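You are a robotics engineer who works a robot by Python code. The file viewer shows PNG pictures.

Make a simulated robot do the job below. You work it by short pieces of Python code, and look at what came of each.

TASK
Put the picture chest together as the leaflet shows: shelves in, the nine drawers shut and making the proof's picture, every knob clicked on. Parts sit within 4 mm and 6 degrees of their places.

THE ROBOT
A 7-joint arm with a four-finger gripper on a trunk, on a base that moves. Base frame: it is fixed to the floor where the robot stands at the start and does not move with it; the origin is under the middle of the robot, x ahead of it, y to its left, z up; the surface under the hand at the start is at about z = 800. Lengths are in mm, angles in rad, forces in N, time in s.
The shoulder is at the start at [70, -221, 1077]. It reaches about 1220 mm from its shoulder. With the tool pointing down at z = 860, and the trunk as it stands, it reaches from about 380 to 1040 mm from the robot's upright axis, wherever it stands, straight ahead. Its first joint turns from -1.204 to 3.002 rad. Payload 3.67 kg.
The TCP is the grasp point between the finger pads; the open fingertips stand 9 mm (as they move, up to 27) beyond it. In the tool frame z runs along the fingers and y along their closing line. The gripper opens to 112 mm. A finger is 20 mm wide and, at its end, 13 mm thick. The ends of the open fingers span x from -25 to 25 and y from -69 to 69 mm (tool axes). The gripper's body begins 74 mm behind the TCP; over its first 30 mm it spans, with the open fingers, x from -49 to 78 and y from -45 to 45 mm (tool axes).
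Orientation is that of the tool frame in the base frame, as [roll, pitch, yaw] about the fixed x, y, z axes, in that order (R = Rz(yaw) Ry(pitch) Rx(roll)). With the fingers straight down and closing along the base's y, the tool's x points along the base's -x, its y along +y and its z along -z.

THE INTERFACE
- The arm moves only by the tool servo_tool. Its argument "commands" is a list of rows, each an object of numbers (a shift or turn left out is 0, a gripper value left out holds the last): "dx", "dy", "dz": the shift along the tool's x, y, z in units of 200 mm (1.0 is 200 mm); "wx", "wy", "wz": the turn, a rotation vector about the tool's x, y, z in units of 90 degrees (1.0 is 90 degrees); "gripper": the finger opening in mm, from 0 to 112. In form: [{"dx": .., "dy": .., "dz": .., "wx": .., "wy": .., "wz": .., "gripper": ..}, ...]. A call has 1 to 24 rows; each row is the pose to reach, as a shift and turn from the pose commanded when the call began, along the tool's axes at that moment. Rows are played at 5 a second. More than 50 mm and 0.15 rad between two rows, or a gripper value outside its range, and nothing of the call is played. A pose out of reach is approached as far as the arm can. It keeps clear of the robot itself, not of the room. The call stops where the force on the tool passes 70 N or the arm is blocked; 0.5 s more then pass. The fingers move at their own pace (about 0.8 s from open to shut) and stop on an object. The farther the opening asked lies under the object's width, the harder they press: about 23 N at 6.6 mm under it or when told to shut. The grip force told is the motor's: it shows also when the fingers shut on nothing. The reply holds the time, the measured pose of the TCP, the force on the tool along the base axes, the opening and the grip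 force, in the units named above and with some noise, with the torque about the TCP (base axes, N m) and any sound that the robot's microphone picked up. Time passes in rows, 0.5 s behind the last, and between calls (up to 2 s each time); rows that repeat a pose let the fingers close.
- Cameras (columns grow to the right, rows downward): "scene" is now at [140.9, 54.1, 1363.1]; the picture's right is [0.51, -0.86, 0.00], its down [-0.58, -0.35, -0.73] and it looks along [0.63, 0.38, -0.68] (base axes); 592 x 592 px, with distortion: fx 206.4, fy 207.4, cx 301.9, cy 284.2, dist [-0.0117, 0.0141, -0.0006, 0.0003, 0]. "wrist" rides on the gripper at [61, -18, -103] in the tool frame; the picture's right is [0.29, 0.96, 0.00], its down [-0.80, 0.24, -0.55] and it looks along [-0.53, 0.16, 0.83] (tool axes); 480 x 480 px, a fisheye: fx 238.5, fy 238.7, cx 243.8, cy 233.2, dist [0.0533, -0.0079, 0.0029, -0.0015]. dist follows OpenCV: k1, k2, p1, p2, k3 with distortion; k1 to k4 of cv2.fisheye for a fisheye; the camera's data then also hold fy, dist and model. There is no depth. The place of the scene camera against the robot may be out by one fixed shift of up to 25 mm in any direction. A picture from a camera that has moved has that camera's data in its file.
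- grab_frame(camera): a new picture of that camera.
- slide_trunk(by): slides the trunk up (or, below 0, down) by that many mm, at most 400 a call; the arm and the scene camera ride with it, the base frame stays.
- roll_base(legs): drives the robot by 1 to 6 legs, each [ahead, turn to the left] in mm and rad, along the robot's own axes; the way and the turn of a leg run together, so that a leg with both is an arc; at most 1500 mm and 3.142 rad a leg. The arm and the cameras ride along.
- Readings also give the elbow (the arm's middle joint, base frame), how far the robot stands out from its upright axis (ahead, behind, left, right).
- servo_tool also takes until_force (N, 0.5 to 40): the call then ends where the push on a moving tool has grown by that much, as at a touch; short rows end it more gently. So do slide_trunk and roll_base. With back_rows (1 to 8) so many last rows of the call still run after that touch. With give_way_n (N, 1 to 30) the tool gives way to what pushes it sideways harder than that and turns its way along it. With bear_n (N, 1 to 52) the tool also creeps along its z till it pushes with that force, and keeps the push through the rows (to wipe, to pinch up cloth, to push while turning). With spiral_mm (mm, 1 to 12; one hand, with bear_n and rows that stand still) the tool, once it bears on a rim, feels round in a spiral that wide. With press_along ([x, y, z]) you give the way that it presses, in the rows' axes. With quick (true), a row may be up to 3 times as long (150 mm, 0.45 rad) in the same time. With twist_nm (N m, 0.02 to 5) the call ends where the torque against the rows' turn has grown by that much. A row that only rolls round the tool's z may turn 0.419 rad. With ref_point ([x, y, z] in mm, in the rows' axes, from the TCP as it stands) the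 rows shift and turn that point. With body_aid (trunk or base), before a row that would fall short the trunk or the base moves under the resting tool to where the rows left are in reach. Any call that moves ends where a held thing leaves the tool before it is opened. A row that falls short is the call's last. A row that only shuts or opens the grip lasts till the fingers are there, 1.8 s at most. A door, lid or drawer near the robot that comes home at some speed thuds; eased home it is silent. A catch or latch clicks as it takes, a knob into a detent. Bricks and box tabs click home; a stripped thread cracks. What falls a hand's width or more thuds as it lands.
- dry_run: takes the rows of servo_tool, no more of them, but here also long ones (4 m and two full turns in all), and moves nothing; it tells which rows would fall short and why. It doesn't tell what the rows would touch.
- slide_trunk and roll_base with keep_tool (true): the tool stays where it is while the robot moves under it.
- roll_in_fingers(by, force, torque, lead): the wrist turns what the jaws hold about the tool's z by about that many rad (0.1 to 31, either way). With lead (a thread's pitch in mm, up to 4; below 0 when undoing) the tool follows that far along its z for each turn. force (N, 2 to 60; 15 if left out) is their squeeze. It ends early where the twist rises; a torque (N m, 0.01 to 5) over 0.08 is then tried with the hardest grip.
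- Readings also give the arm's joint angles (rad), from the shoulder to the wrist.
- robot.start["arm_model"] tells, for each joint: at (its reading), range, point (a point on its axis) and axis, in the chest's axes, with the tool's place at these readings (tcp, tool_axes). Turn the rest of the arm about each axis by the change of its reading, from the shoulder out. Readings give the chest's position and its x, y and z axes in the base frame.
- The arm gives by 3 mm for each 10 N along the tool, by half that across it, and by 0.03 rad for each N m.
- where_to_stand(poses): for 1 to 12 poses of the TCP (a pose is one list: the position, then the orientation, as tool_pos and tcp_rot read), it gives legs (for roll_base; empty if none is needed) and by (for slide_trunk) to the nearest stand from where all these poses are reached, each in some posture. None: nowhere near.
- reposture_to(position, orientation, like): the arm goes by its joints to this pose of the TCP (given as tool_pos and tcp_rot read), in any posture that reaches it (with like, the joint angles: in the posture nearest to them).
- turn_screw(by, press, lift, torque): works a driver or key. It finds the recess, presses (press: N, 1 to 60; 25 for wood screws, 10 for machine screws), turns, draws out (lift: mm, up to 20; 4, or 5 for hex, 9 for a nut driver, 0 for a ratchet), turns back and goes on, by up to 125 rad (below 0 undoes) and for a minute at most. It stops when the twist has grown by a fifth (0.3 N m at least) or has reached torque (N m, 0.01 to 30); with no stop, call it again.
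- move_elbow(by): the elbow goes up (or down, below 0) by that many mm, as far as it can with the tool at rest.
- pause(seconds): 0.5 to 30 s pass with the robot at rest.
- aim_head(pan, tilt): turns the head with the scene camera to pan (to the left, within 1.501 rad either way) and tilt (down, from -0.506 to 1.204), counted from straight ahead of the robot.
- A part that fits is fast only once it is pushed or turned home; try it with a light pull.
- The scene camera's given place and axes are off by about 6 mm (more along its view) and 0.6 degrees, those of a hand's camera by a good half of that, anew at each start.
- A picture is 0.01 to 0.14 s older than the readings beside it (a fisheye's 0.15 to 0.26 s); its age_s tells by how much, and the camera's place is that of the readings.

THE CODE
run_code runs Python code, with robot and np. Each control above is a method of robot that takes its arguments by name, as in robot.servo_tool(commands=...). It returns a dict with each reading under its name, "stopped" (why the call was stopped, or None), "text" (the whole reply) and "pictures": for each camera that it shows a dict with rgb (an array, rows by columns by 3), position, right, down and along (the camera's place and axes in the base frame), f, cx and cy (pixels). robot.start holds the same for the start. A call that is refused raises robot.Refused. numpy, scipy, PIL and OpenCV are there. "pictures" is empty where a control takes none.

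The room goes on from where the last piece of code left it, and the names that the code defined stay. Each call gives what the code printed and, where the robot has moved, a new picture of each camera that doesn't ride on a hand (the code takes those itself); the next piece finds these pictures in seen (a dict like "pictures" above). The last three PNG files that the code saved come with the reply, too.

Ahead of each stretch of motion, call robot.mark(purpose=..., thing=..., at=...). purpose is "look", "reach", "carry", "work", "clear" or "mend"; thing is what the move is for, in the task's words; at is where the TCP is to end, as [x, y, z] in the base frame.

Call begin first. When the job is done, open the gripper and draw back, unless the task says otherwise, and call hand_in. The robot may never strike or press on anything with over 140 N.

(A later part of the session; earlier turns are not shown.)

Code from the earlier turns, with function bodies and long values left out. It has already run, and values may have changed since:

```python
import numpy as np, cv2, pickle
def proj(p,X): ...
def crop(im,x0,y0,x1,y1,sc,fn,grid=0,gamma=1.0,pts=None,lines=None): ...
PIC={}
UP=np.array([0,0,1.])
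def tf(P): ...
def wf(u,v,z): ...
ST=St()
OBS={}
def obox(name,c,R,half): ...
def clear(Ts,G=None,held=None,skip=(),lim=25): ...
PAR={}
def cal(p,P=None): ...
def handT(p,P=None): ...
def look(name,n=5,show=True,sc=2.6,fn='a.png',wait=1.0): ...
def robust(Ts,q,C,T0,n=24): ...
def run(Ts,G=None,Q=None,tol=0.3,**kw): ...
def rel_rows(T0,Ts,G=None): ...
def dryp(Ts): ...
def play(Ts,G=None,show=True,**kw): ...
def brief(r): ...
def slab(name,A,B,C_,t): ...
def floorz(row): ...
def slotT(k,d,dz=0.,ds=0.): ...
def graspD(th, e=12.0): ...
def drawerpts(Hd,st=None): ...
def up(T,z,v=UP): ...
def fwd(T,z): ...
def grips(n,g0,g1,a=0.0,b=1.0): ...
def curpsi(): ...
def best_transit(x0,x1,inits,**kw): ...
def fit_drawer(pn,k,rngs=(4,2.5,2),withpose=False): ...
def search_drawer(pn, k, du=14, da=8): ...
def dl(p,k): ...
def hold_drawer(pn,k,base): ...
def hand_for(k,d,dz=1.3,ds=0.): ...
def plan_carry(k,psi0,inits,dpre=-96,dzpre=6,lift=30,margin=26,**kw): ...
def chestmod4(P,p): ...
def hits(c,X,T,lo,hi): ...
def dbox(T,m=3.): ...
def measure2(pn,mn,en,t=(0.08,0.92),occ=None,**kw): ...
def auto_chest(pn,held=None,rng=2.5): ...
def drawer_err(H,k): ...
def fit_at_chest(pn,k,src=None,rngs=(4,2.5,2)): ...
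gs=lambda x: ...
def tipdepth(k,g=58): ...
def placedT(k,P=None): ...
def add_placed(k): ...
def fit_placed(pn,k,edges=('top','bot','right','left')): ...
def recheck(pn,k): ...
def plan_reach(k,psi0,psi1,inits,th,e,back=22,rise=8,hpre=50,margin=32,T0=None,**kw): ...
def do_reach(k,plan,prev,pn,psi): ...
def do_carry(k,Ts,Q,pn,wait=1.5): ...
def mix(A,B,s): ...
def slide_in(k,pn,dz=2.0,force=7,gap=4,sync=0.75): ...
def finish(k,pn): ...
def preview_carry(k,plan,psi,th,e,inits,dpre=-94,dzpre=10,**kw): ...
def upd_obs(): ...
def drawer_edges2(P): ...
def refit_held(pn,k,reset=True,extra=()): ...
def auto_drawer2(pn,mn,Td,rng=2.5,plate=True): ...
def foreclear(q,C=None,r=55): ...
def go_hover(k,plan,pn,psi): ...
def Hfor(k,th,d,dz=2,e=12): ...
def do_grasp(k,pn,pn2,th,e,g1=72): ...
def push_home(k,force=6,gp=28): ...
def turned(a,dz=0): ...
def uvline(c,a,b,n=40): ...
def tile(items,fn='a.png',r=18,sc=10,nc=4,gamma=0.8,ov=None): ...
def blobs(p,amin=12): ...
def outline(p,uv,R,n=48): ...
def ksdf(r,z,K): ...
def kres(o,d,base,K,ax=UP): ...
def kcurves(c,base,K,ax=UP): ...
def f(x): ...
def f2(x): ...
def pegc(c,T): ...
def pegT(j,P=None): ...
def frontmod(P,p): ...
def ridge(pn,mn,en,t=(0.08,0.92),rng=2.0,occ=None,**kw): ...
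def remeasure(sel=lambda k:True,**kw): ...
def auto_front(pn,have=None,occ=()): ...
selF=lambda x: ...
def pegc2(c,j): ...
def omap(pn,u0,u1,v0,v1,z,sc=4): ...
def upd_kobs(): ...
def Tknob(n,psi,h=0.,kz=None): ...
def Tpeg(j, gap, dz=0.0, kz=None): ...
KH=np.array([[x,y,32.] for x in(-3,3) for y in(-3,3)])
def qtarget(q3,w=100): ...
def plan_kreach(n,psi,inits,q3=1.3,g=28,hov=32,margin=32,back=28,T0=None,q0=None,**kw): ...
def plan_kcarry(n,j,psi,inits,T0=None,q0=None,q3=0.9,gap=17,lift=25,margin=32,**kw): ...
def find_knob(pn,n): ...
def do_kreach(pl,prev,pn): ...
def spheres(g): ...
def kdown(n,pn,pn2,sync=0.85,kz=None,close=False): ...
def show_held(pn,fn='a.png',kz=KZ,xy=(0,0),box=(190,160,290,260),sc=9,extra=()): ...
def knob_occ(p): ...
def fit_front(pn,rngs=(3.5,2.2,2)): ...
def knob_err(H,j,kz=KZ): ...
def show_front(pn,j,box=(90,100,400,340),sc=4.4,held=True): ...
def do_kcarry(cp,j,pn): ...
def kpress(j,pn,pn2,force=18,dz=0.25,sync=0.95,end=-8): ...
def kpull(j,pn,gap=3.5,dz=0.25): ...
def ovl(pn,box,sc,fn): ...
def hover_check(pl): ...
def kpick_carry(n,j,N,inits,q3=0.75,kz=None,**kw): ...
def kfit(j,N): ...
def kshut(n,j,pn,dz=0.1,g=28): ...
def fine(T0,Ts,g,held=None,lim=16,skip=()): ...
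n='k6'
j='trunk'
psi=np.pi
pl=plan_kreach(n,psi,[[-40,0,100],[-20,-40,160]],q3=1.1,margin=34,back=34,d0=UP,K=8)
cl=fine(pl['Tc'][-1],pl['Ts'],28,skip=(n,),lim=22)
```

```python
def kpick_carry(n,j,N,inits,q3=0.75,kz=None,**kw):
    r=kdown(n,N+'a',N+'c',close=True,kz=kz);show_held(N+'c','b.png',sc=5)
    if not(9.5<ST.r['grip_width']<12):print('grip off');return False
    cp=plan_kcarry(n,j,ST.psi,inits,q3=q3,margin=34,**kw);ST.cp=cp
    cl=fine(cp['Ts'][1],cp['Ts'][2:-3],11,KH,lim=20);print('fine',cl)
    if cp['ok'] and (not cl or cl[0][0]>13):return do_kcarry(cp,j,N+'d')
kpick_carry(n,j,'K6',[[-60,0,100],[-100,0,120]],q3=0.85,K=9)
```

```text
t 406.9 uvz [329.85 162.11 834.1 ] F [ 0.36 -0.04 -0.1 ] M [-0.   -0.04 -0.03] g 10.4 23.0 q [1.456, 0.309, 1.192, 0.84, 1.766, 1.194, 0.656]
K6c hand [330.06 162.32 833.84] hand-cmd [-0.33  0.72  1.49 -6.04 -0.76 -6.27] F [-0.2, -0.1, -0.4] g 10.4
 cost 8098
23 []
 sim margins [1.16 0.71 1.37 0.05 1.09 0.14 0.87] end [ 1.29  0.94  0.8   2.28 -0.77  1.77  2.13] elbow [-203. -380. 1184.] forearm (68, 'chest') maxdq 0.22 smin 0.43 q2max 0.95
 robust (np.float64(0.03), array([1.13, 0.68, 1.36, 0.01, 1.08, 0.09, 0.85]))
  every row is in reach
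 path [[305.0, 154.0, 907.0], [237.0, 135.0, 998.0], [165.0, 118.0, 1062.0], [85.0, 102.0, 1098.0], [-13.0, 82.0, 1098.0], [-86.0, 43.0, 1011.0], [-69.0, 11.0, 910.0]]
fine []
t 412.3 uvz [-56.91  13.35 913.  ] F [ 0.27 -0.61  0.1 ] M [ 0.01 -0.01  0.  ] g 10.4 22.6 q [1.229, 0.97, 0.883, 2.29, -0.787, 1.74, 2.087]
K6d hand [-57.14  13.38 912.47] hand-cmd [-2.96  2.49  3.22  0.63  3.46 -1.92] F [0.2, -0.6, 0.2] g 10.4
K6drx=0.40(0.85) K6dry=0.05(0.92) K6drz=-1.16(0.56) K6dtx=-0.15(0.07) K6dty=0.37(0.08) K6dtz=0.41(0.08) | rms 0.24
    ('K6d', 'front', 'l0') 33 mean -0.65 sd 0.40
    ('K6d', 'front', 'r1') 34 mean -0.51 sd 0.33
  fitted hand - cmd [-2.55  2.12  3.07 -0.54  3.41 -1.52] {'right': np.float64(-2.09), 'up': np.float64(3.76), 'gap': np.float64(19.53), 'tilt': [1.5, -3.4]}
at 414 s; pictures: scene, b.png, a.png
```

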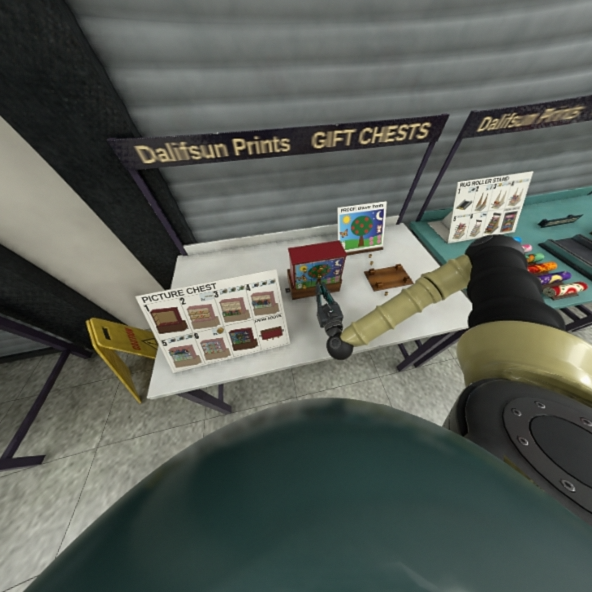

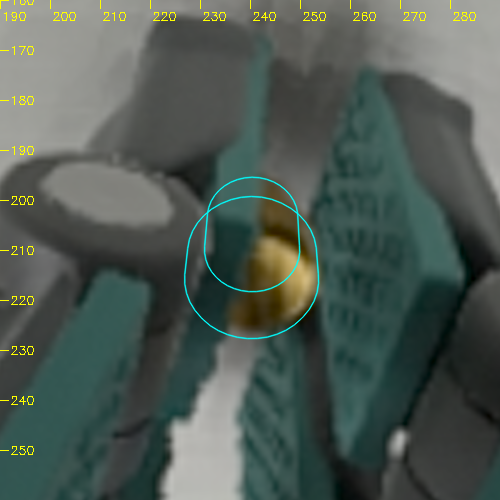

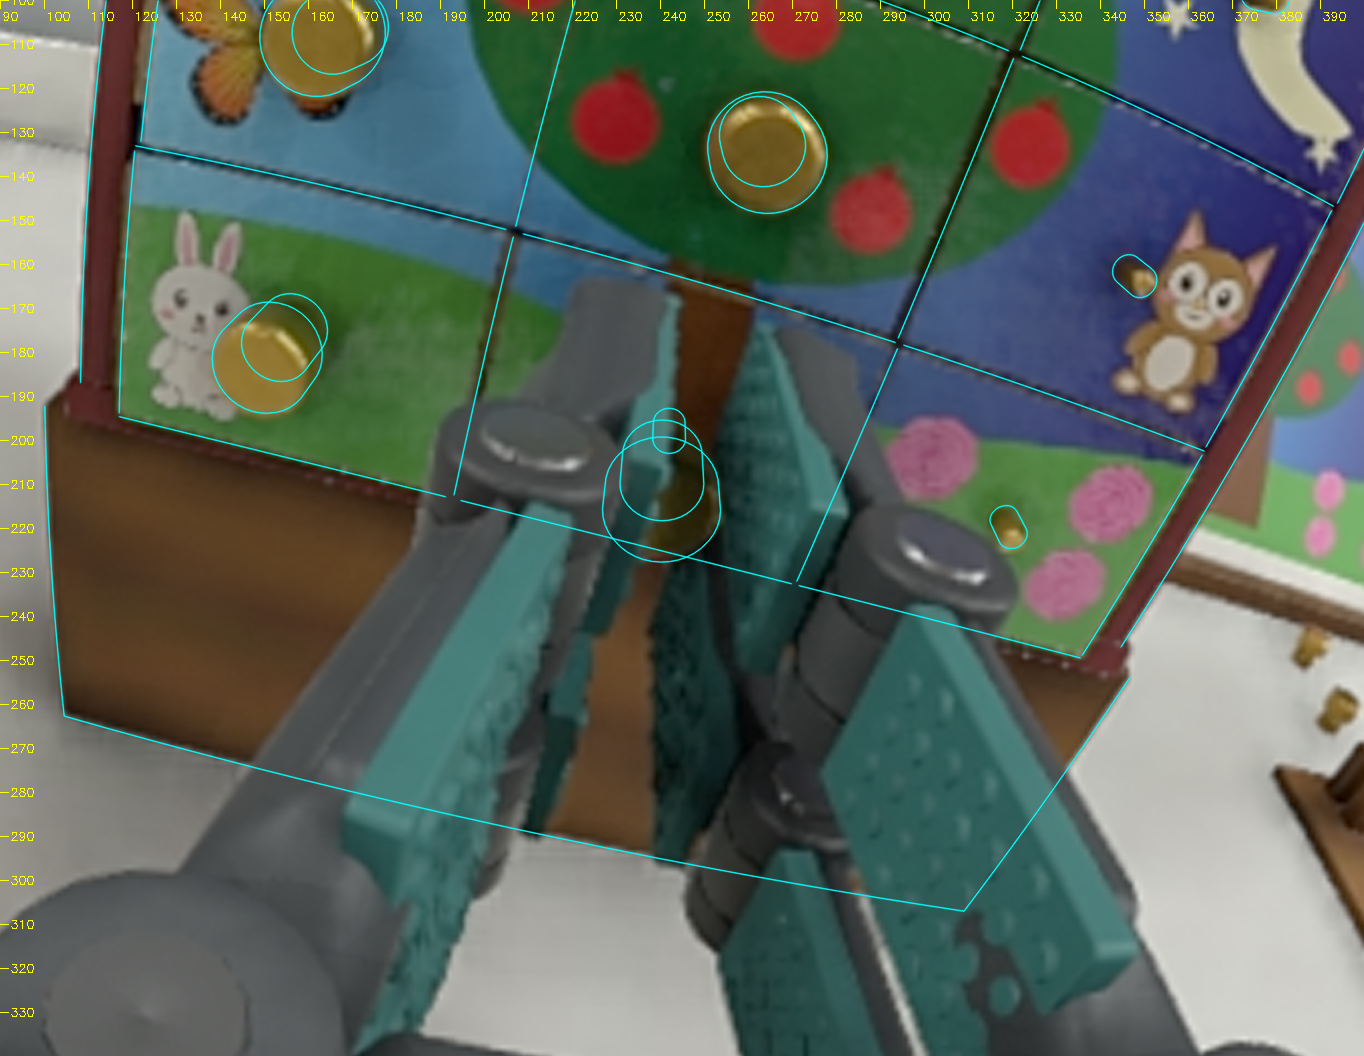

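```python
def kpress(j,pn,pn2,force=18,dz=0.2,sync=0.85,end=-8):
    e=knob_err(handT(PIC[pn]),j);first=[12.5]
    if np.hypot(e['right'],e['up']-dz)>2.0:
        ST.cmd=mix(ST.cmd,handT(PIC[pn]),0.92);robot.mark(purpose='carry',thing='knob',at=Tpeg(j,12)[:3,3].tolist())
        play([Tpeg(j,14.5,dz),Tpeg(j,12,dz)],show=False);pn+='2';p=look(pn,wait=0.5,show=False);fit_front(pn);print('  ',knob_err(handT(p),j));first=[];sync=0.7
    ST.cmd=mix(ST.cmd,handT(PIC[pn]),sync)
    robot.mark(purpose='work',thing='knob',at=Tpeg(j,0)[:3,3].tolist())
    Ts=[Tpeg(j,g_,dz) for g_ in first+list(np.arange(9,end-.1,-2.2))]
    r=play(Ts,until_force=force);p=look(pn2,wait=0.5,show=False);fit_front(pn2);print('  ',knob_err(handT(p),j));return r
kfit(j,'K6')
```

```text
K6d2 hand [-49.62  10.86 908.66] hand-cmd [-0.44 -0.08  0.01  0.78  2.65 -2.05] F [0.0, -0.7, -0.2] g 10.4
K6d2rx=0.32(0.83) K6d2ry=0.58(0.90) K6d2rz=-1.45(0.56) K6d2tx=-0.35(0.07) K6d2ty=-0.58(0.07) K6d2tz=0.07(0.08) | rms 0.26
    ('K6d2', 'front', 'l0') 35 mean -0.67 sd 0.37
    ('K6d2', 'front', 'gh12') 30 mean 0.12 sd 0.59
   {'right': np.float64(-0.45), 'up': np.float64(-0.21), 'gap': np.float64(12.37), 'tilt': [1.7, -2.1]}
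t 417.0 uvz [-38.49  11.64 909.1 ] F [-17.16  -1.01   1.6 ] M [ 0.03 -0.06 -0.09] g 10.4 22.4 q [1.239, 0.963, 0.892, 2.251, -0.771, 1.714, 2.107]
    heard : snap
K6e hand [-38.76  11.44 908.6 ] hand-cmd [-7.98  0.35 -0.05 -0.36 -5.64 -4.78] F [-12.2, -12.5, 3.4] g 10.4
K6erx=1.31(0.78) K6ery=0.33(0.83) K6erz=-1.41(0.54) K6etx=-0.47(0.06) K6ety=-0.02(0.07) K6etz=0.07(0.07) | rms 0.26
    ('K6e', 'front', 'l0') 37 mean -0.58 sd 0.25
    ('K6e', 'front', 'r1') 37 mean -0.21 sd 0.58
    ('K6e', 'front', 'gv20') 23 mean 0.60 sd 0.17
   {'right': np.float64(-0.32), 'up': np.float64(-0.13), 'gap': np.float64(1.5), 'tilt': [3.5, 6.0]}
t 418.4 uvz [-40.19  11.62 907.5 ] F [0.09 0.58 1.2 ] M [ 0.02 -0.01 -0.03] g 10.4 22.5 q [1.239, 0.965, 0.888, 2.255, -0.778, 1.716, 2.107]
K6f hand [-40.93  11.04 907.69] hand-cmd [-0.24  0.04 -1.01 -0.49 -6.53 -0.04] F [0.6, 0.9, 1.1] g 10.4
at 419 s; pictures: scene, a.png
```

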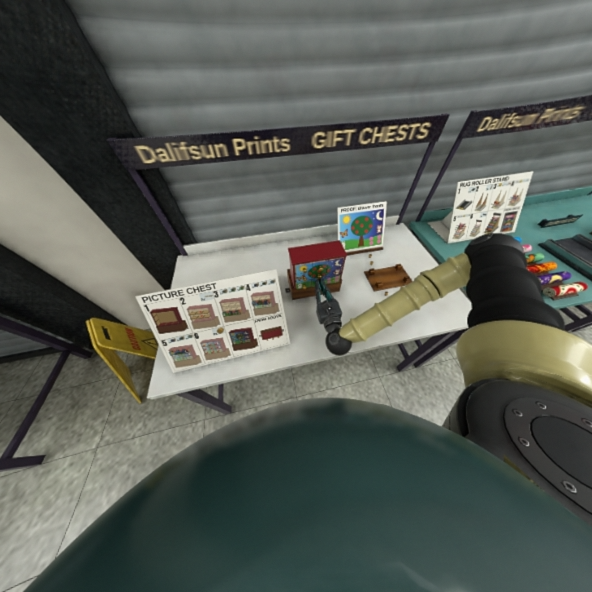

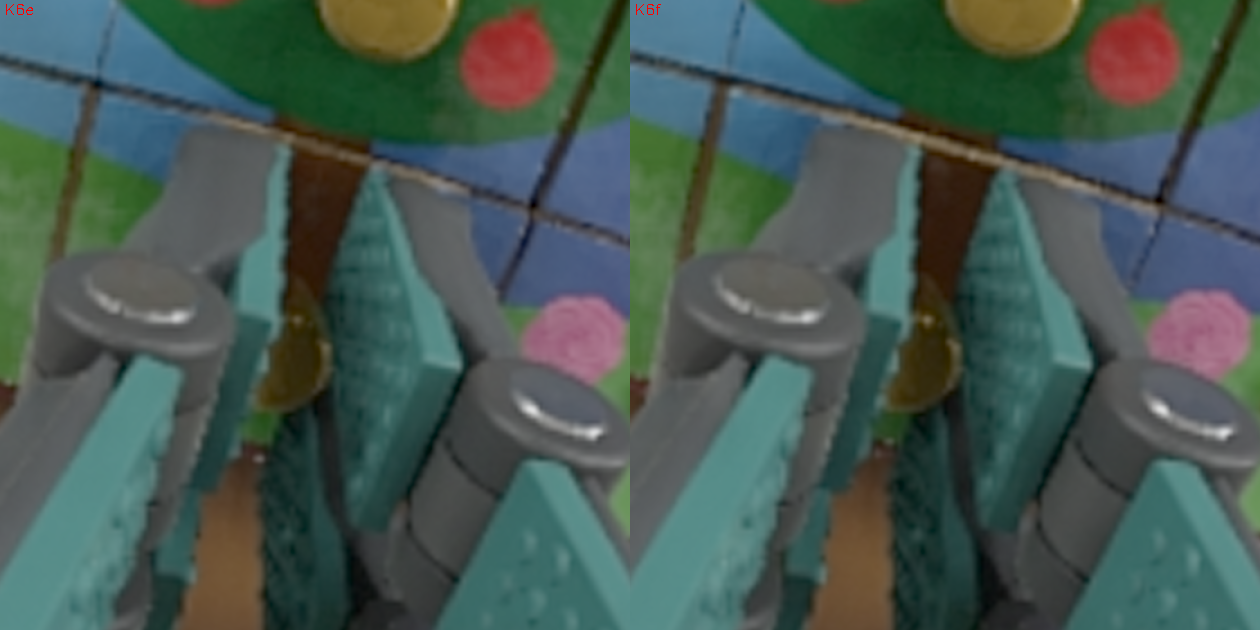

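```python
kshut(n,j,'K6g',dz=0.5)
n='k9';j='moon';psi=np.pi
pl=plan_kreach(n,psi,[[-40,-100,40],[-20,0,120]],q3=None,margin=34,back=34,K=8)
cl=fine(pl['Tc'][-1],pl['Ts'],28,skip=(n,),lim=22);print(cl)
plan_kcarry(n,j,psi,[[-40,-60,40],[-20,0,120]],T0=pl['Tg'],q0=pl['qg'],q3=None,margin=34,K=8);
```

```text
t 419.4 uvz [-38.81  12.03 908.5 ] F [-9.9   2.46 -0.6 ] M [0.03 0.01 0.01] g 10.4 23.2 q [1.241, 0.967, 0.888, 2.253, -0.773, 1.712, 2.107]
K6g hand [-39.79  11.39 908.61] hand-cmd [-5.21  0.34 -0.34  0.26 -7.02 -1.19] F [1.0, 0.4, 0.0] g 27.7
K6grx=0.26(0.82) K6gry=-0.18(0.85) K6grz=-1.40(0.57) K6gtx=-0.33(0.06) K6gty=0.47(0.07) K6gtz=0.63(0.07) | rms 0.26
    ('K6g', 'front', 'l0') 36 mean -0.66 sd 0.24
    ('K6g', 'front', 'gh01') 11 mean 0.14 sd 0.74
    ('K6g', 'front', 'r1') 37 mean -0.26 sd 0.55
 cost 3561
14 []
 sim margins [1.2  1.2  1.6  0.13 1.2  0.25 0.91] end [1.69 1.17 0.97 1.51 1.66 1.09 0.44] elbow [-269. -451. 1307.] forearm (80, 'table') maxdq 0.26 smin 0.59 q2max 1.37
 robust (np.float64(0.03), array([1.18, 1.18, 1.58, 0.1 , 1.18, 0.22, 0.9 ]))
  every row is in reach
 at grasp [(12.5, 'tips', 'rack', 0), (15.8, 'tips', 'k2', 0), (23.5, 'tips', 'blk2', 0)] [(175, 'chest')] [1.65 1.14 0.96 1.48 1.66 1.03 0.43]
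 path [[-82.0, -83.0, 887.0], [-39.0, -171.0, 873.0], [45.0, -230.0, 888.0], [117.0, -288.0, 888.0]]
[]
 cost 3888
18 []
 sim margins [1.13 1.2  1.6  0.05 1.2  0.39 0.93] end [ 1.49  1.19  0.75  2.44 -0.76  1.59  2.07] elbow [-287. -461. 1255.] forearm (120, 'chest') maxdq 0.20 smin 0.57 q2max 1.37
 robust (np.float64(0.03), array([1.11, 1.16, 1.6 , 0.01, 1.18, 0.33, 0.91]))
  
 path [[113.0, -285.0, 893.0], [57.0, -243.0, 937.0], [-7.0, -193.0, 953.0], [-59.0, -138.0, 955.0], [-72.0, -65.0, 990.0], [-54.0, -49.0, 1003.0]]
at 422 s; pictures: scene, b.png
```

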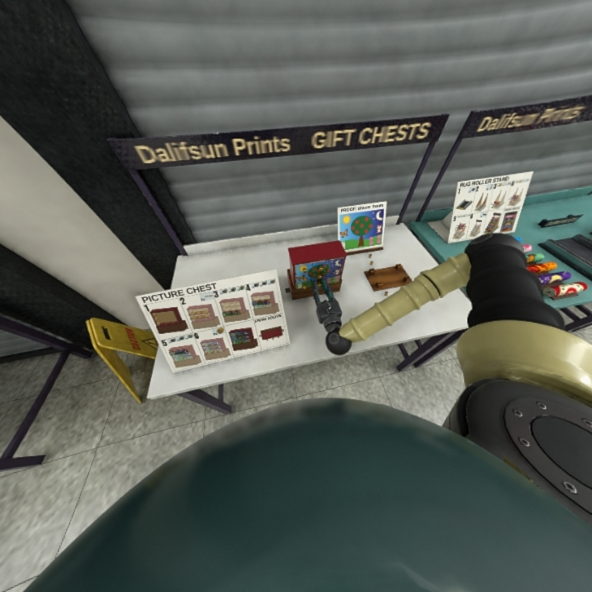

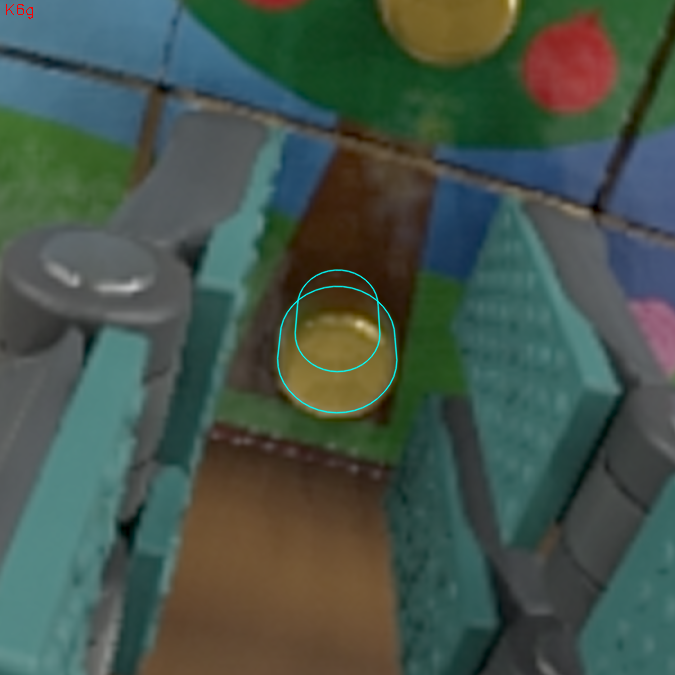

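```python
ST.cmd[:3,3]+=0.75*(handT(PIC['K6g'])[:3,3]-ST.cmd[:3,3])
pl=plan_kreach(n,psi,[[-40,-100,40],[-20,-60,90]],q3=None,margin=46,back=32,K=8)
cl=fine(pl['Tc'][-1],pl['Ts'],28,skip=(n,),lim=30);print(cl)
if not cl or cl[0][0]>14:do_kreach(pl,'knob','K9a');hover_check(pl)
```

```text
cost 4352
15 []
 sim margins [1.24 1.19 1.52 0.11 1.23 0.24 0.91] end [1.64 1.18 1.04 1.51 1.63 1.11 0.44] elbow [-273. -454. 1297.] forearm (79, 'table') maxdq 0.23 smin 0.61 q2max 1.38
 robust (np.float64(0.02), array([1.22, 1.16, 1.51, 0.08, 1.21, 0.22, 0.9 ]))
  every row is in reach
 at grasp [(12.5, 'tips', 'rack', 0), (15.8, 'tips', 'k2', 0), (23.5, 'tips', 'blk2', 0)] [(175, 'chest')] [1.6  1.16 1.03 1.48 1.64 1.06 0.43]
 path [[-93.0, -93.0, 898.0], [-31.0, -194.0, 895.0], [56.0, -251.0, 909.0], [113.0, -285.0, 906.0], [132.0, -304.0, 864.0]]
[(25.5, 'tips', 'blk2', 44), (25.5, 'tips', 'kn_trunk', 0), (26.6, 'tips', 'k2', 44), (29.6, 'tips', 'kn_mid', 0)]
t 425.8 uvz [ 135.67 -304.55  864.4 ] F [-0.89  0.34 -0.5 ] M [ 0.01 -0.05 -0.02] g 27.7 0.0 q [1.635, 1.176, 1.045, 1.499, 1.63, 1.107, 0.443]
K9a hand [ 135.59 -305.15  863.98] hand-cmd [ 3.11 -0.76 -0.37 -2.43 -2.12 -3.47] F [0.2, 0.4, -0.2] g 27.7
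k9 shift [ 0.1  -0.93] pts 64 rms 0.27 in tool [-3.15  0.03 64.13]
forearm now [(183, 'chest')] at grasp [(175, 'chest')]
at 427 s; pictures: scene, a.png
```

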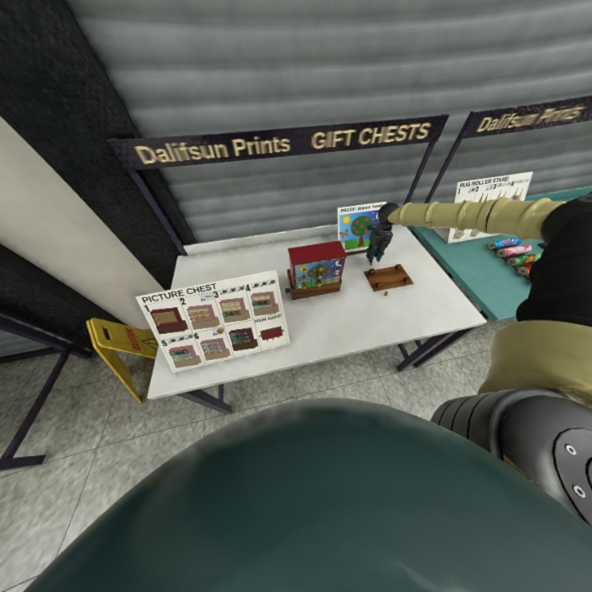

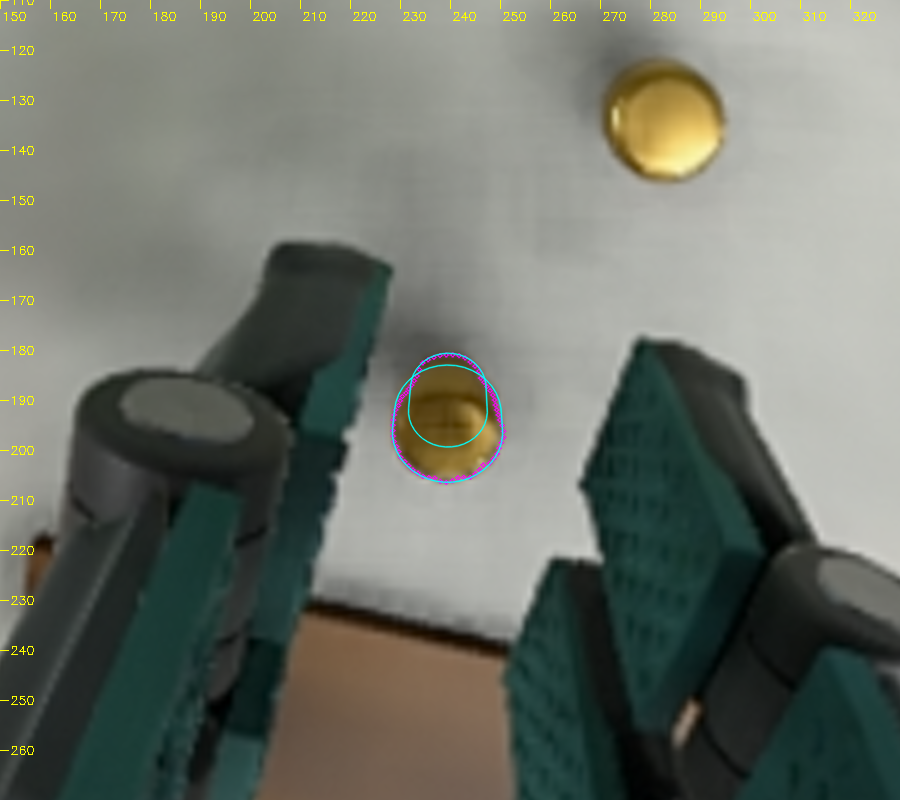

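```python
kdown.__defaults__=(0.88,None,False)
kpick_carry(n,j,'K9',[[-40,-60,60],[-20,0,120]],q3=None,K=8,lift=34)
```

```text
t 428.5 uvz [ 133.5  -304.19  832.1 ] F [-0.13 -0.15 -0.3 ] M [-0.    0.01 -0.01] g 10.6 22.7 q [1.595, 1.154, 1.03, 1.471, 1.635, 1.058, 0.436]
K9c hand [ 133.3  -304.97  832.35] hand-cmd [ 0.72  0.35 -0.   -1.99  1.22 -3.43] F [0.5, -0.5, 0.4] g 10.6
 cost 3872
18 []
 sim margins [1.21 1.19 1.53 0.05 1.23 0.41 0.95] end [ 1.43  1.21  0.81  2.44 -0.77  1.58  2.05] elbow [-294. -465. 1248.] forearm (116, 'chest') maxdq 0.21 smin 0.58 q2max 1.37
 robust (np.float64(0.03), array([1.18, 1.16, 1.52, 0.02, 1.21, 0.35, 0.93]))
  every row is in reach
 path [[118.0, -291.0, 887.0], [62.0, -248.0, 930.0], [-3.0, -198.0, 951.0], [-58.0, -141.0, 956.0], [-73.0, -67.0, 989.0], [-54.0, -49.0, 1003.0]]
fine []
t 433.1 uvz [ -51.92  -49.47 1003.9 ] F [ 0.03 -0.28  0.4 ] M [ 0.01  0.02 -0.01] g 10.2 22.4 q [1.415, 1.21, 0.836, 2.433, -0.773, 1.567, 2.053]
K9d hand [ -52.13  -49.57 1002.5 ] hand-cmd [ 1.57 -0.56 -0.2   4.34  0.51  2.38] F [0.4, -0.1, 1.2] g 10.2
K9drx=-0.20(0.89) K9dry=0.95(0.89) K9drz=-0.79(0.70) K9dtx=-0.50(0.14) K9dty=-0.46(0.09) K9dtz=-0.52(0.14) | rms 0.17
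    ('K9d', 'front', 'gh02') 4 mean 0.71 sd 0.44
    ('K9d', 'front', 'gv10') 6 mean 0.42 sd 0.46
  fitted hand - cmd [ 1.04 -0.1  -0.69  3.56 -0.44  2.18] {'right': np.float64(0.04), 'up': np.float64(0.13), 'gap': np.float64(15.96), 'tilt': [-2.2, 0.5]}
at 435 s; pictures: scene, b.png, a.png
```

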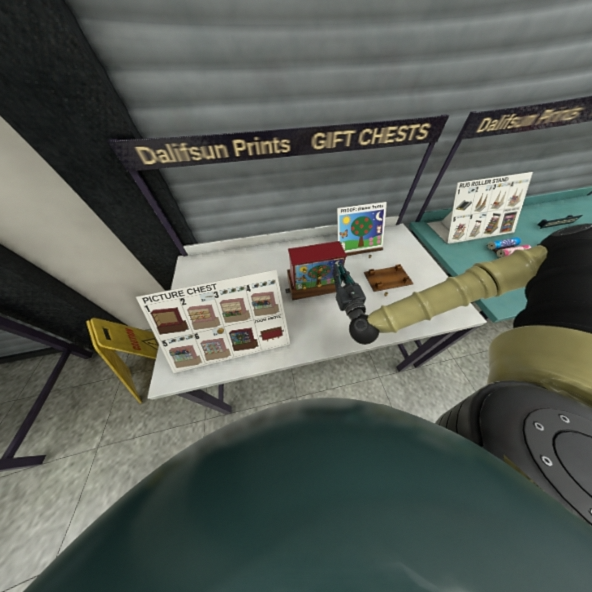

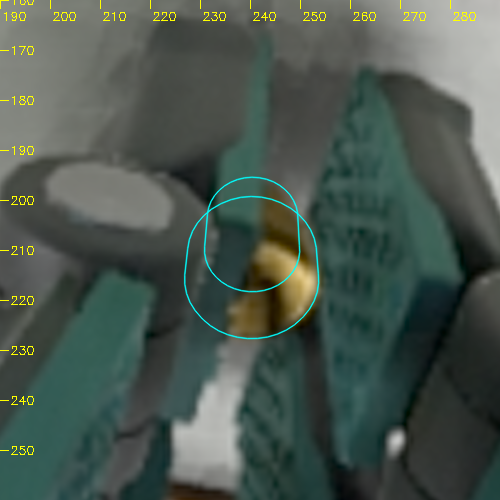

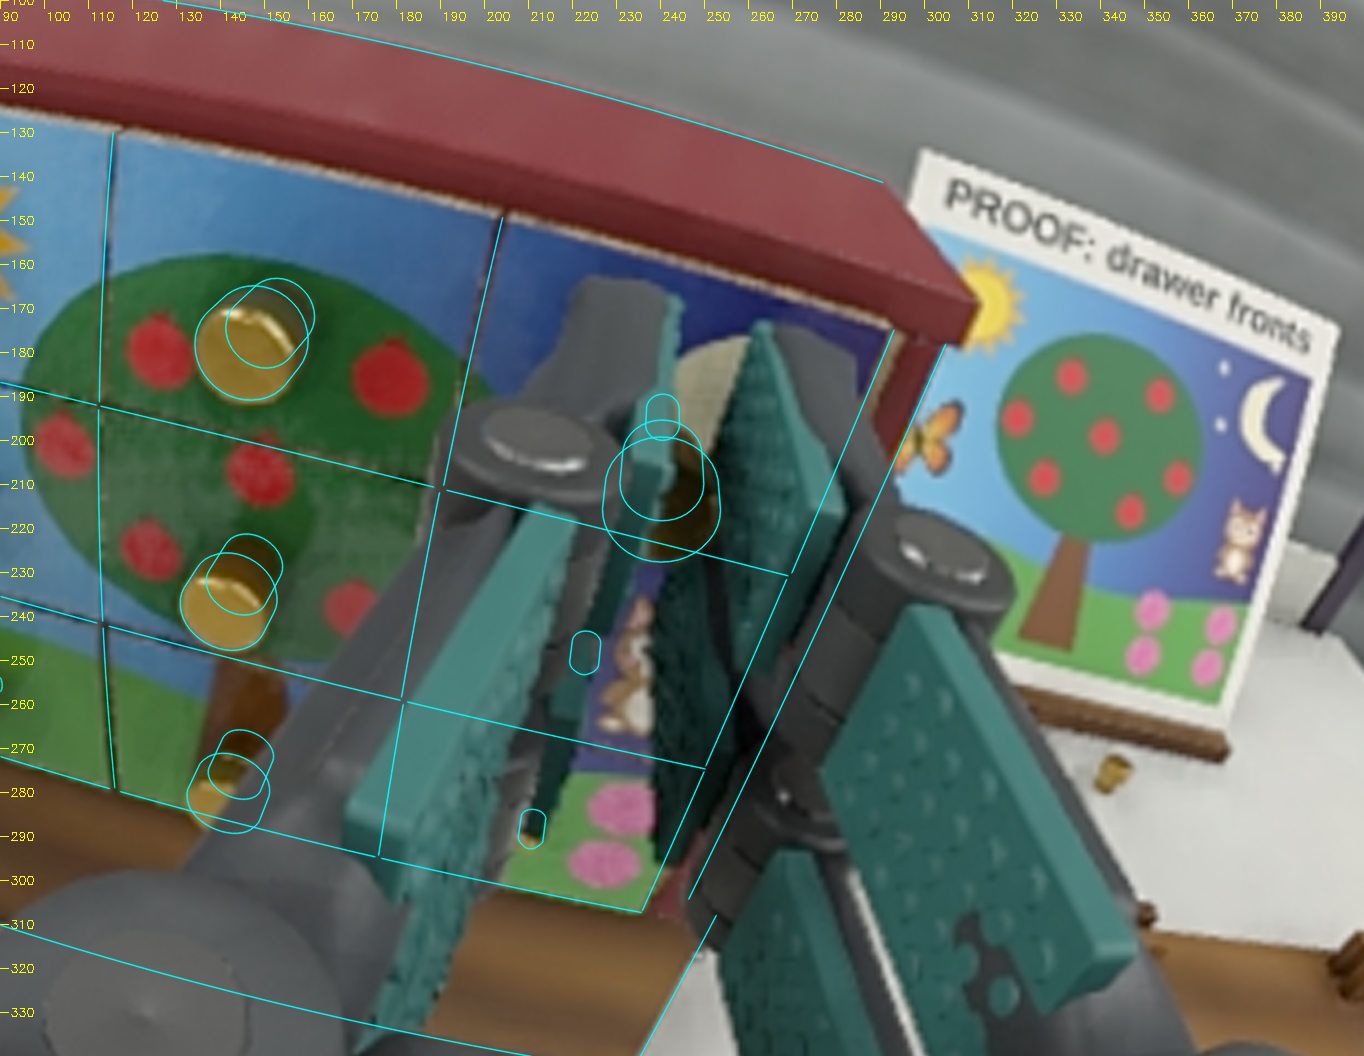

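```python
kfit(j,'K9')
```

```text
t 436.5 uvz [ -35.4   -49.23 1003.7 ] F [-12.99  -1.61  -2.9 ] M [-0.01 -0.02 -0.1 ] g 10.2 22.8 q [1.435, 1.201, 0.846, 2.407, -0.74, 1.541, 2.053]
    heard : snap
K9e hand [ -36.2   -49.09 1003.4 ] hand-cmd [-5.9  -0.26  1.3  -3.31  6.35  0.1 ] F [-8.9, -7.9, -1.9] g 10.2
K9erx=0.75(0.81) K9ery=1.69(0.84) K9erz=-1.44(0.67) K9etx=-0.69(0.12) K9ety=-0.51(0.08) K9etz=-0.53(0.12) | rms 0.16
    ('K9e', 'front', 'gh01') 4 mean -0.53 sd 0.59
    ('K9e', 'front', 'gh11') 23 mean -0.42 sd 0.68
   {'right': np.float64(-0.31), 'up': np.float64(0.66), 'gap': np.float64(0.03), 'tilt': [-0.8, -4.7]}
t 437.8 uvz [ -39.3   -49.25 1005.  ] F [ 0.42  0.04 -0.8 ] M [0.02 0.01 0.02] g 10.2 22.8 q [1.433, 1.204, 0.843, 2.416, -0.749, 1.548, 2.049]
K9f hand [ -40.03  -49.47 1004.76] hand-cmd [ 0.17 -0.57  2.61 -4.29  3.91  0.48] F [0.1, 0.3, 0.0] g 10.2
at 438 s; pictures: scene, a.png
```

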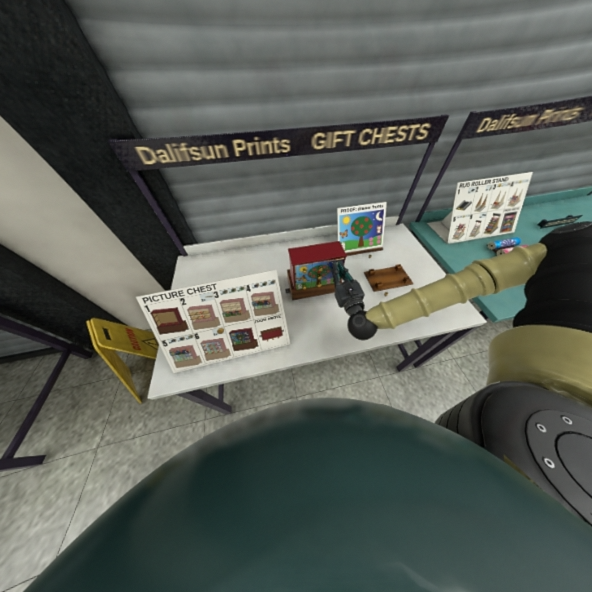

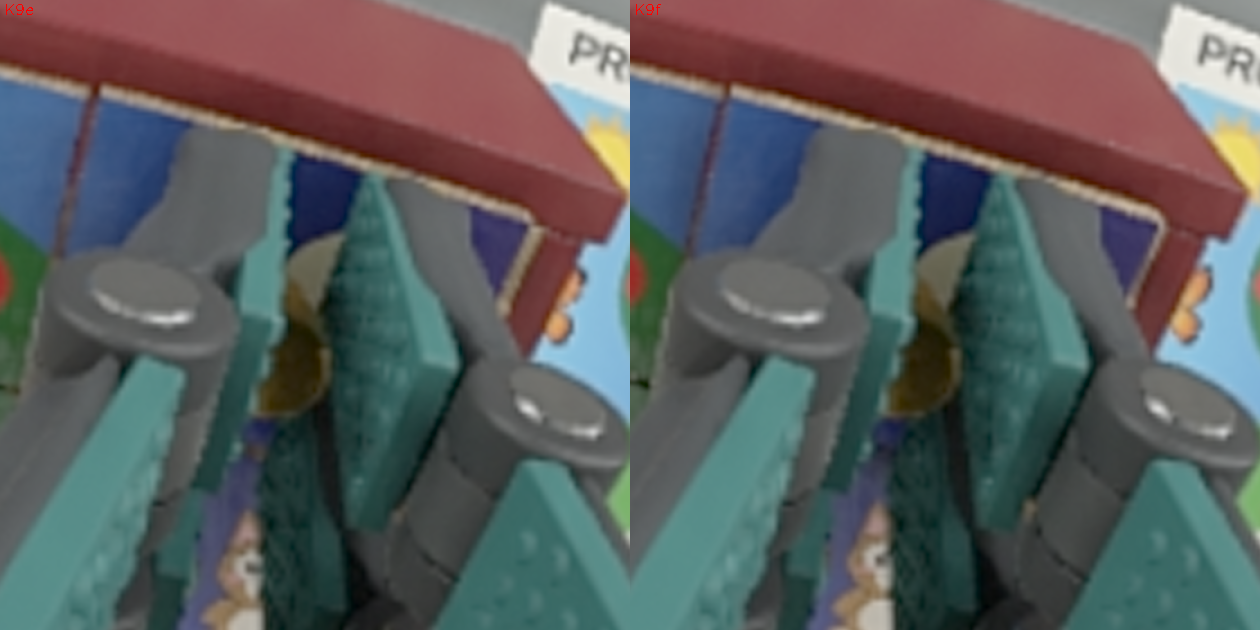

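```python
kshut(n,j,'K9g',dz=-1.4)
upd_kobs()
for n_ in('k2','k1'):
  for ps_ in(90,180,270):
    Tg=Tknob(n_,np.radians(ps_));print(n_,ps_,clear([Tg,up(Tg,16),up(Tg,32)],[22]*3,skip=(n_,'table'),lim=30))
o=OBS['proof'];print([tf(o[0]+o[1]@(o[2]*[a,b,0])).round() for a in(-1,1) for b in(-1,1)])
c=cal(PIC['K9d']);Cn=[o[0]+o[1]@(o[2]*[a,b,0]) for a,b in((-1,-1),(-1,1),(1,1),(1,-1))]
crop(PIC['K9d']['rgb'],270,110,430,300,4.5,'a.png',10,0.8,None,[proj(c,Cn[i]+np.linspace(0,1,30)[:,None]*(Cn[(i+1)%4]-Cn[i])) for i in range(4)])
```

```text
t 439.0 uvz [ -37.31  -47.78 1000.8 ] F [-5.19 -0.64  0.7 ] M [-0.02 -0.04  0.01] g 10.2 22.9 q [1.433, 1.201, 0.845, 2.407, -0.745, 1.543, 2.054]
K9g hand [ -35.82  -48.43 1002.09] hand-cmd [-1.72  0.42  1.59 -1.66  1.94 -0.31] F [0.4, 0.0, -0.1] g 28.3
K9grx=0.71(0.88) K9gry=1.10(0.99) K9grz=-3.47(0.84) K9gtx=-1.00(0.13) K9gty=-0.06(0.13) K9gtz=-0.27(0.16) | rms 0.15
    ('K9g', 'front', 'r0') 13 mean 0.36 sd 0.90
    ('K9g', 'chest', 'outR') 6 mean 0.18 sd 0.71
k2 90 [(2.9, 'tips', 'proof', 0), (11.2, 'tips', 'prooffoot', 0), (11.4, 'links', 'proof', 0)]
k2 180 [(2.0, 'tips', 'proof', 0), (3.8, 'cam', 'proof', 0), (10.2, 'tips', 'prooffoot', 0), (14.9, 'links', 'proof', 0)]
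k2 270 [(2.9, 'tips', 'proof', 0), (11.2, 'tips', 'prooffoot', 0), (11.4, 'links', 'proof', 0)]
k1 90 [(3.6, 'tips', 'rack', 0), (12.6, 'tips', 'blk0', 1), (14.6, 'links', 'blk0', 0)]
k1 180 [(2.6, 'tips', 'rack', 0), (11.6, 'tips', 'blk0', 1), (17.0, 'links', 'blk0', 0)]
k1 270 [(3.6, 'tips', 'rack', 0), (12.6, 'tips', 'blk0', 1), (14.6, 'links', 'blk0', 0)]
[array([ 212., -410.,  805.]), array([ 330., -410., 1019.]), array([ 212., -157.,  805.]), array([ 330., -157., 1019.])]
at 441 s; pictures: scene, b.png, a.png
```

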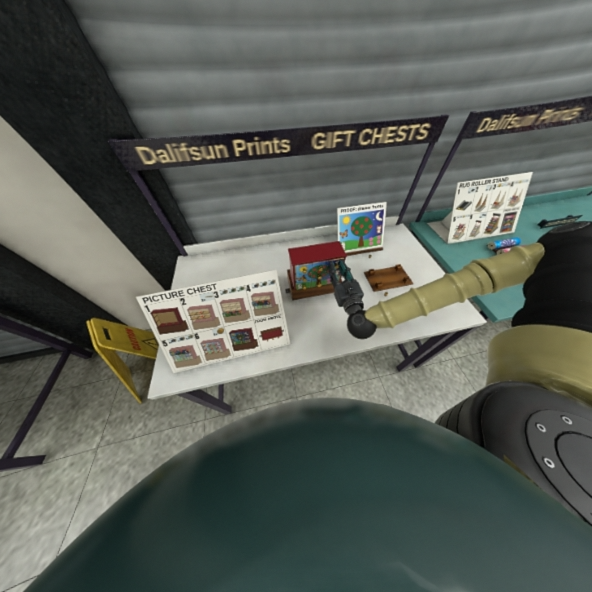

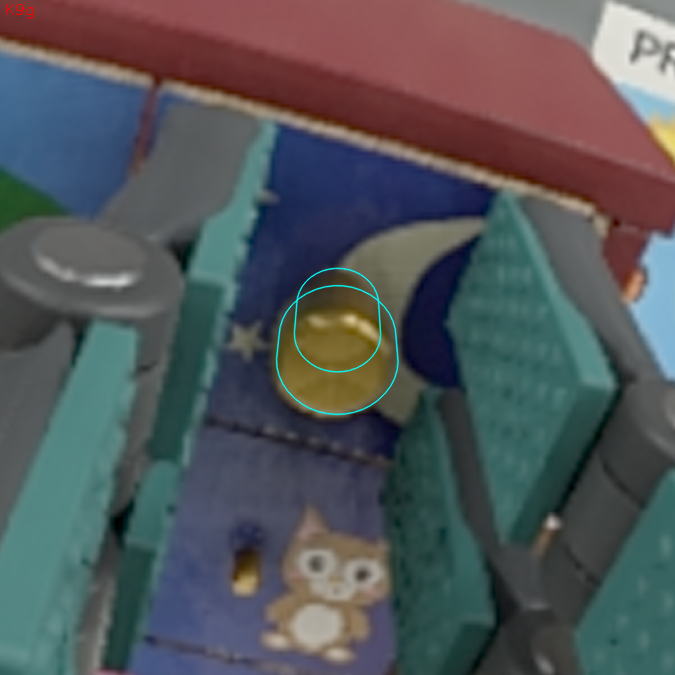

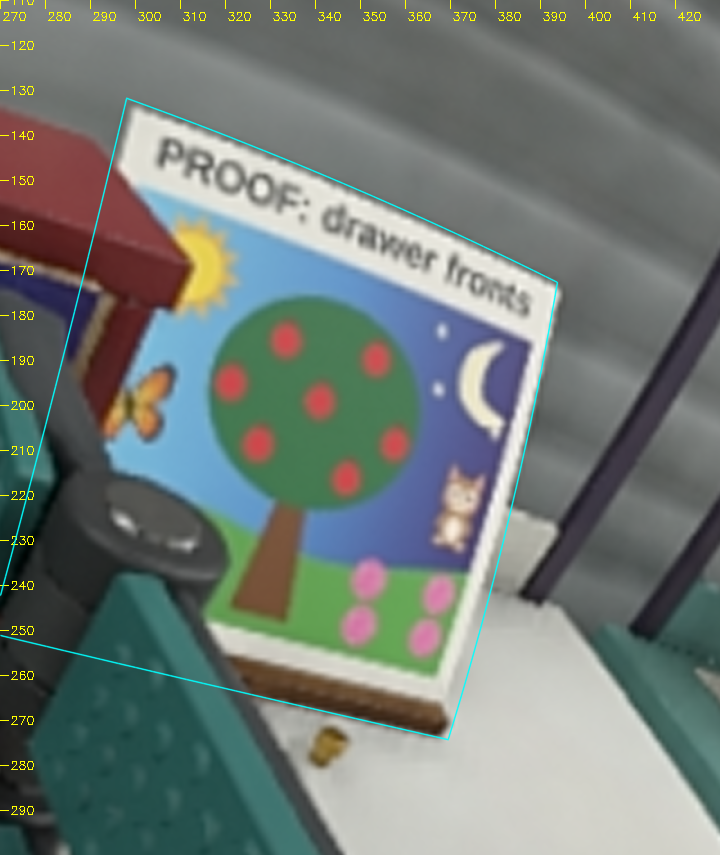

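```python
PAR['moon_s']=0.5
A_,B_,C_=wf(229,-410,810),wf(229,-157,810),wf(330,-410,1019)
e1=(B_-A_)/np.linalg.norm(B_-A_);e2=C_-A_;L2=np.linalg.norm(e2);e2/=L2
obox('proof',(A_+B_)/2+e2*L2/2,np.array([e1,e2,np.cross(e1,e2)]).T,[127,L2/2,5])
n='k2';j='owl';psi=1.5*np.pi
pl=plan_kreach(n,psi,[[-40,-100,20],[-20,-60,70]],q3=None,g=23,margin=42,back=34,K=8)
pl['G']=grips(len(pl['Ts']),28,23,0.3,0.35)
cl=fine(pl['Tc'][-1],pl['Ts'],28,skip=(n,),lim=30);print(cl)
plan_kcarry(n,j,psi,[[-40,-60,60],[-20,0,120]],T0=pl['Tg'],q0=pl['qg'],q3=None,margin=34,K=8,lift=34);
```

```text
cost 4955
18 []
 sim margins [1.31 1.2  1.42 0.05 1.2  0.41 0.77] end [1.55 1.11 1.15 1.34 1.67 1.14 1.92] elbow [-243. -433. 1283.] forearm (111, 'chest') maxdq 0.18 smin 0.60 q2max 1.37
 robust (np.float64(0.03), array([1.28, 1.17, 1.38, 0.03, 1.17, 0.38, 0.74]))
  every row is in reach
 at grasp [(10.7, 'tips', 'prooffoot', 0), (19.2, 'tips', 'proof', 0), (23.8, 'links', 'proof', 0)] [(136, 'proof')] [1.51 1.09 1.14 1.31 1.67 1.1  1.91]
 path [[-86.0, -107.0, 938.0], [-48.0, -161.0, 898.0], [13.0, -214.0, 897.0], [77.0, -260.0, 907.0], [143.0, -297.0, 898.0], [181.0, -318.0, 864.0]]
[(23.5, 'tips', 'kn_moon', 0), (26.3, 'tips', 'proof', 53), (28.7, 'tips', 'prooffoot', 53)]
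 cost 4389
21 []
 sim margins [1.32 1.21 1.42 0.09 1.19 0.37 0.73] end [ 1.36  1.14  0.8   2.36 -0.82  1.62  2.11] elbow [-273. -448. 1227.] forearm (105, 'chest') maxdq 0.17 smin 0.57 q2max 1.36
 robust (np.float64(0.03), array([1.3 , 1.15, 1.41, 0.05, 1.18, 0.31, 0.69]))
  
 path [[162.0, -304.0, 879.0], [97.0, -259.0, 895.0], [33.0, -216.0, 893.0], [-26.0, -168.0, 895.0], [-68.0, -119.0, 918.0], [-74.0, -60.0, 950.0], [-54.0, -49.0, 956.0]]
at 441 s; pictures: scene
```

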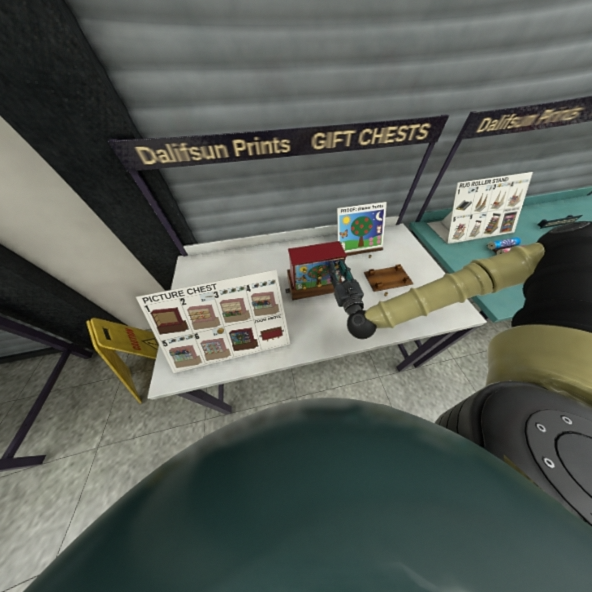

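```python
def do_kreach(pl,prev,pn):
    n=pl['n'];robot.mark(purpose='clear',thing=prev,at=pl['Tc'][-1][:3,3].tolist());play(pl['Tc'],show=False)
    robot.mark(purpose='reach',thing='knob',at=pl['Ts'][-1][:3,3].tolist());g=pl['G'][-1]
    G=[None]*3+[g]*(len(pl['Ts'])-3) if abs(g-ST.g)>=3 else None
    if not run(pl['Ts'],G,pl['Q']):return None
    ST.psi=pl['psi'];look(pn,wait=1.0,show=False);return find_knob(pn,n)
do_kreach(pl,'knob','K2a');hover_check(pl)
c=cal(PIC['K2a']);crop(PIC['K2a']['rgb'],60,60,420,340,3,'b.png',10,0.8,None,[uvline(c,(216.5,-400,800),(216.5,-200,800))])
```

```text
t 446.4 uvz [ 178.91 -317.64  866.  ] F [ 0.54 -0.45  0.4 ] M [ 0.02 -0.03 -0.01] g 23.1 0.0 q [1.552, 1.114, 1.152, 1.347, 1.663, 1.148, 1.927]
K2a hand [ 179.66 -317.66  866.83] hand-cmd [-1.11  0.77  2.49 -2.22  3.4  -4.73] F [-0.3, 0.3, -0.4] g 23.1
k2 shift [-0.88 -0.89] pts 57 rms 0.29 in tool [ 1.51 -0.47 66.99]
forearm now [(150, 'proofprop')] at grasp [(136, 'proof')]
at 447 s; pictures: scene, a.png, b.png
```

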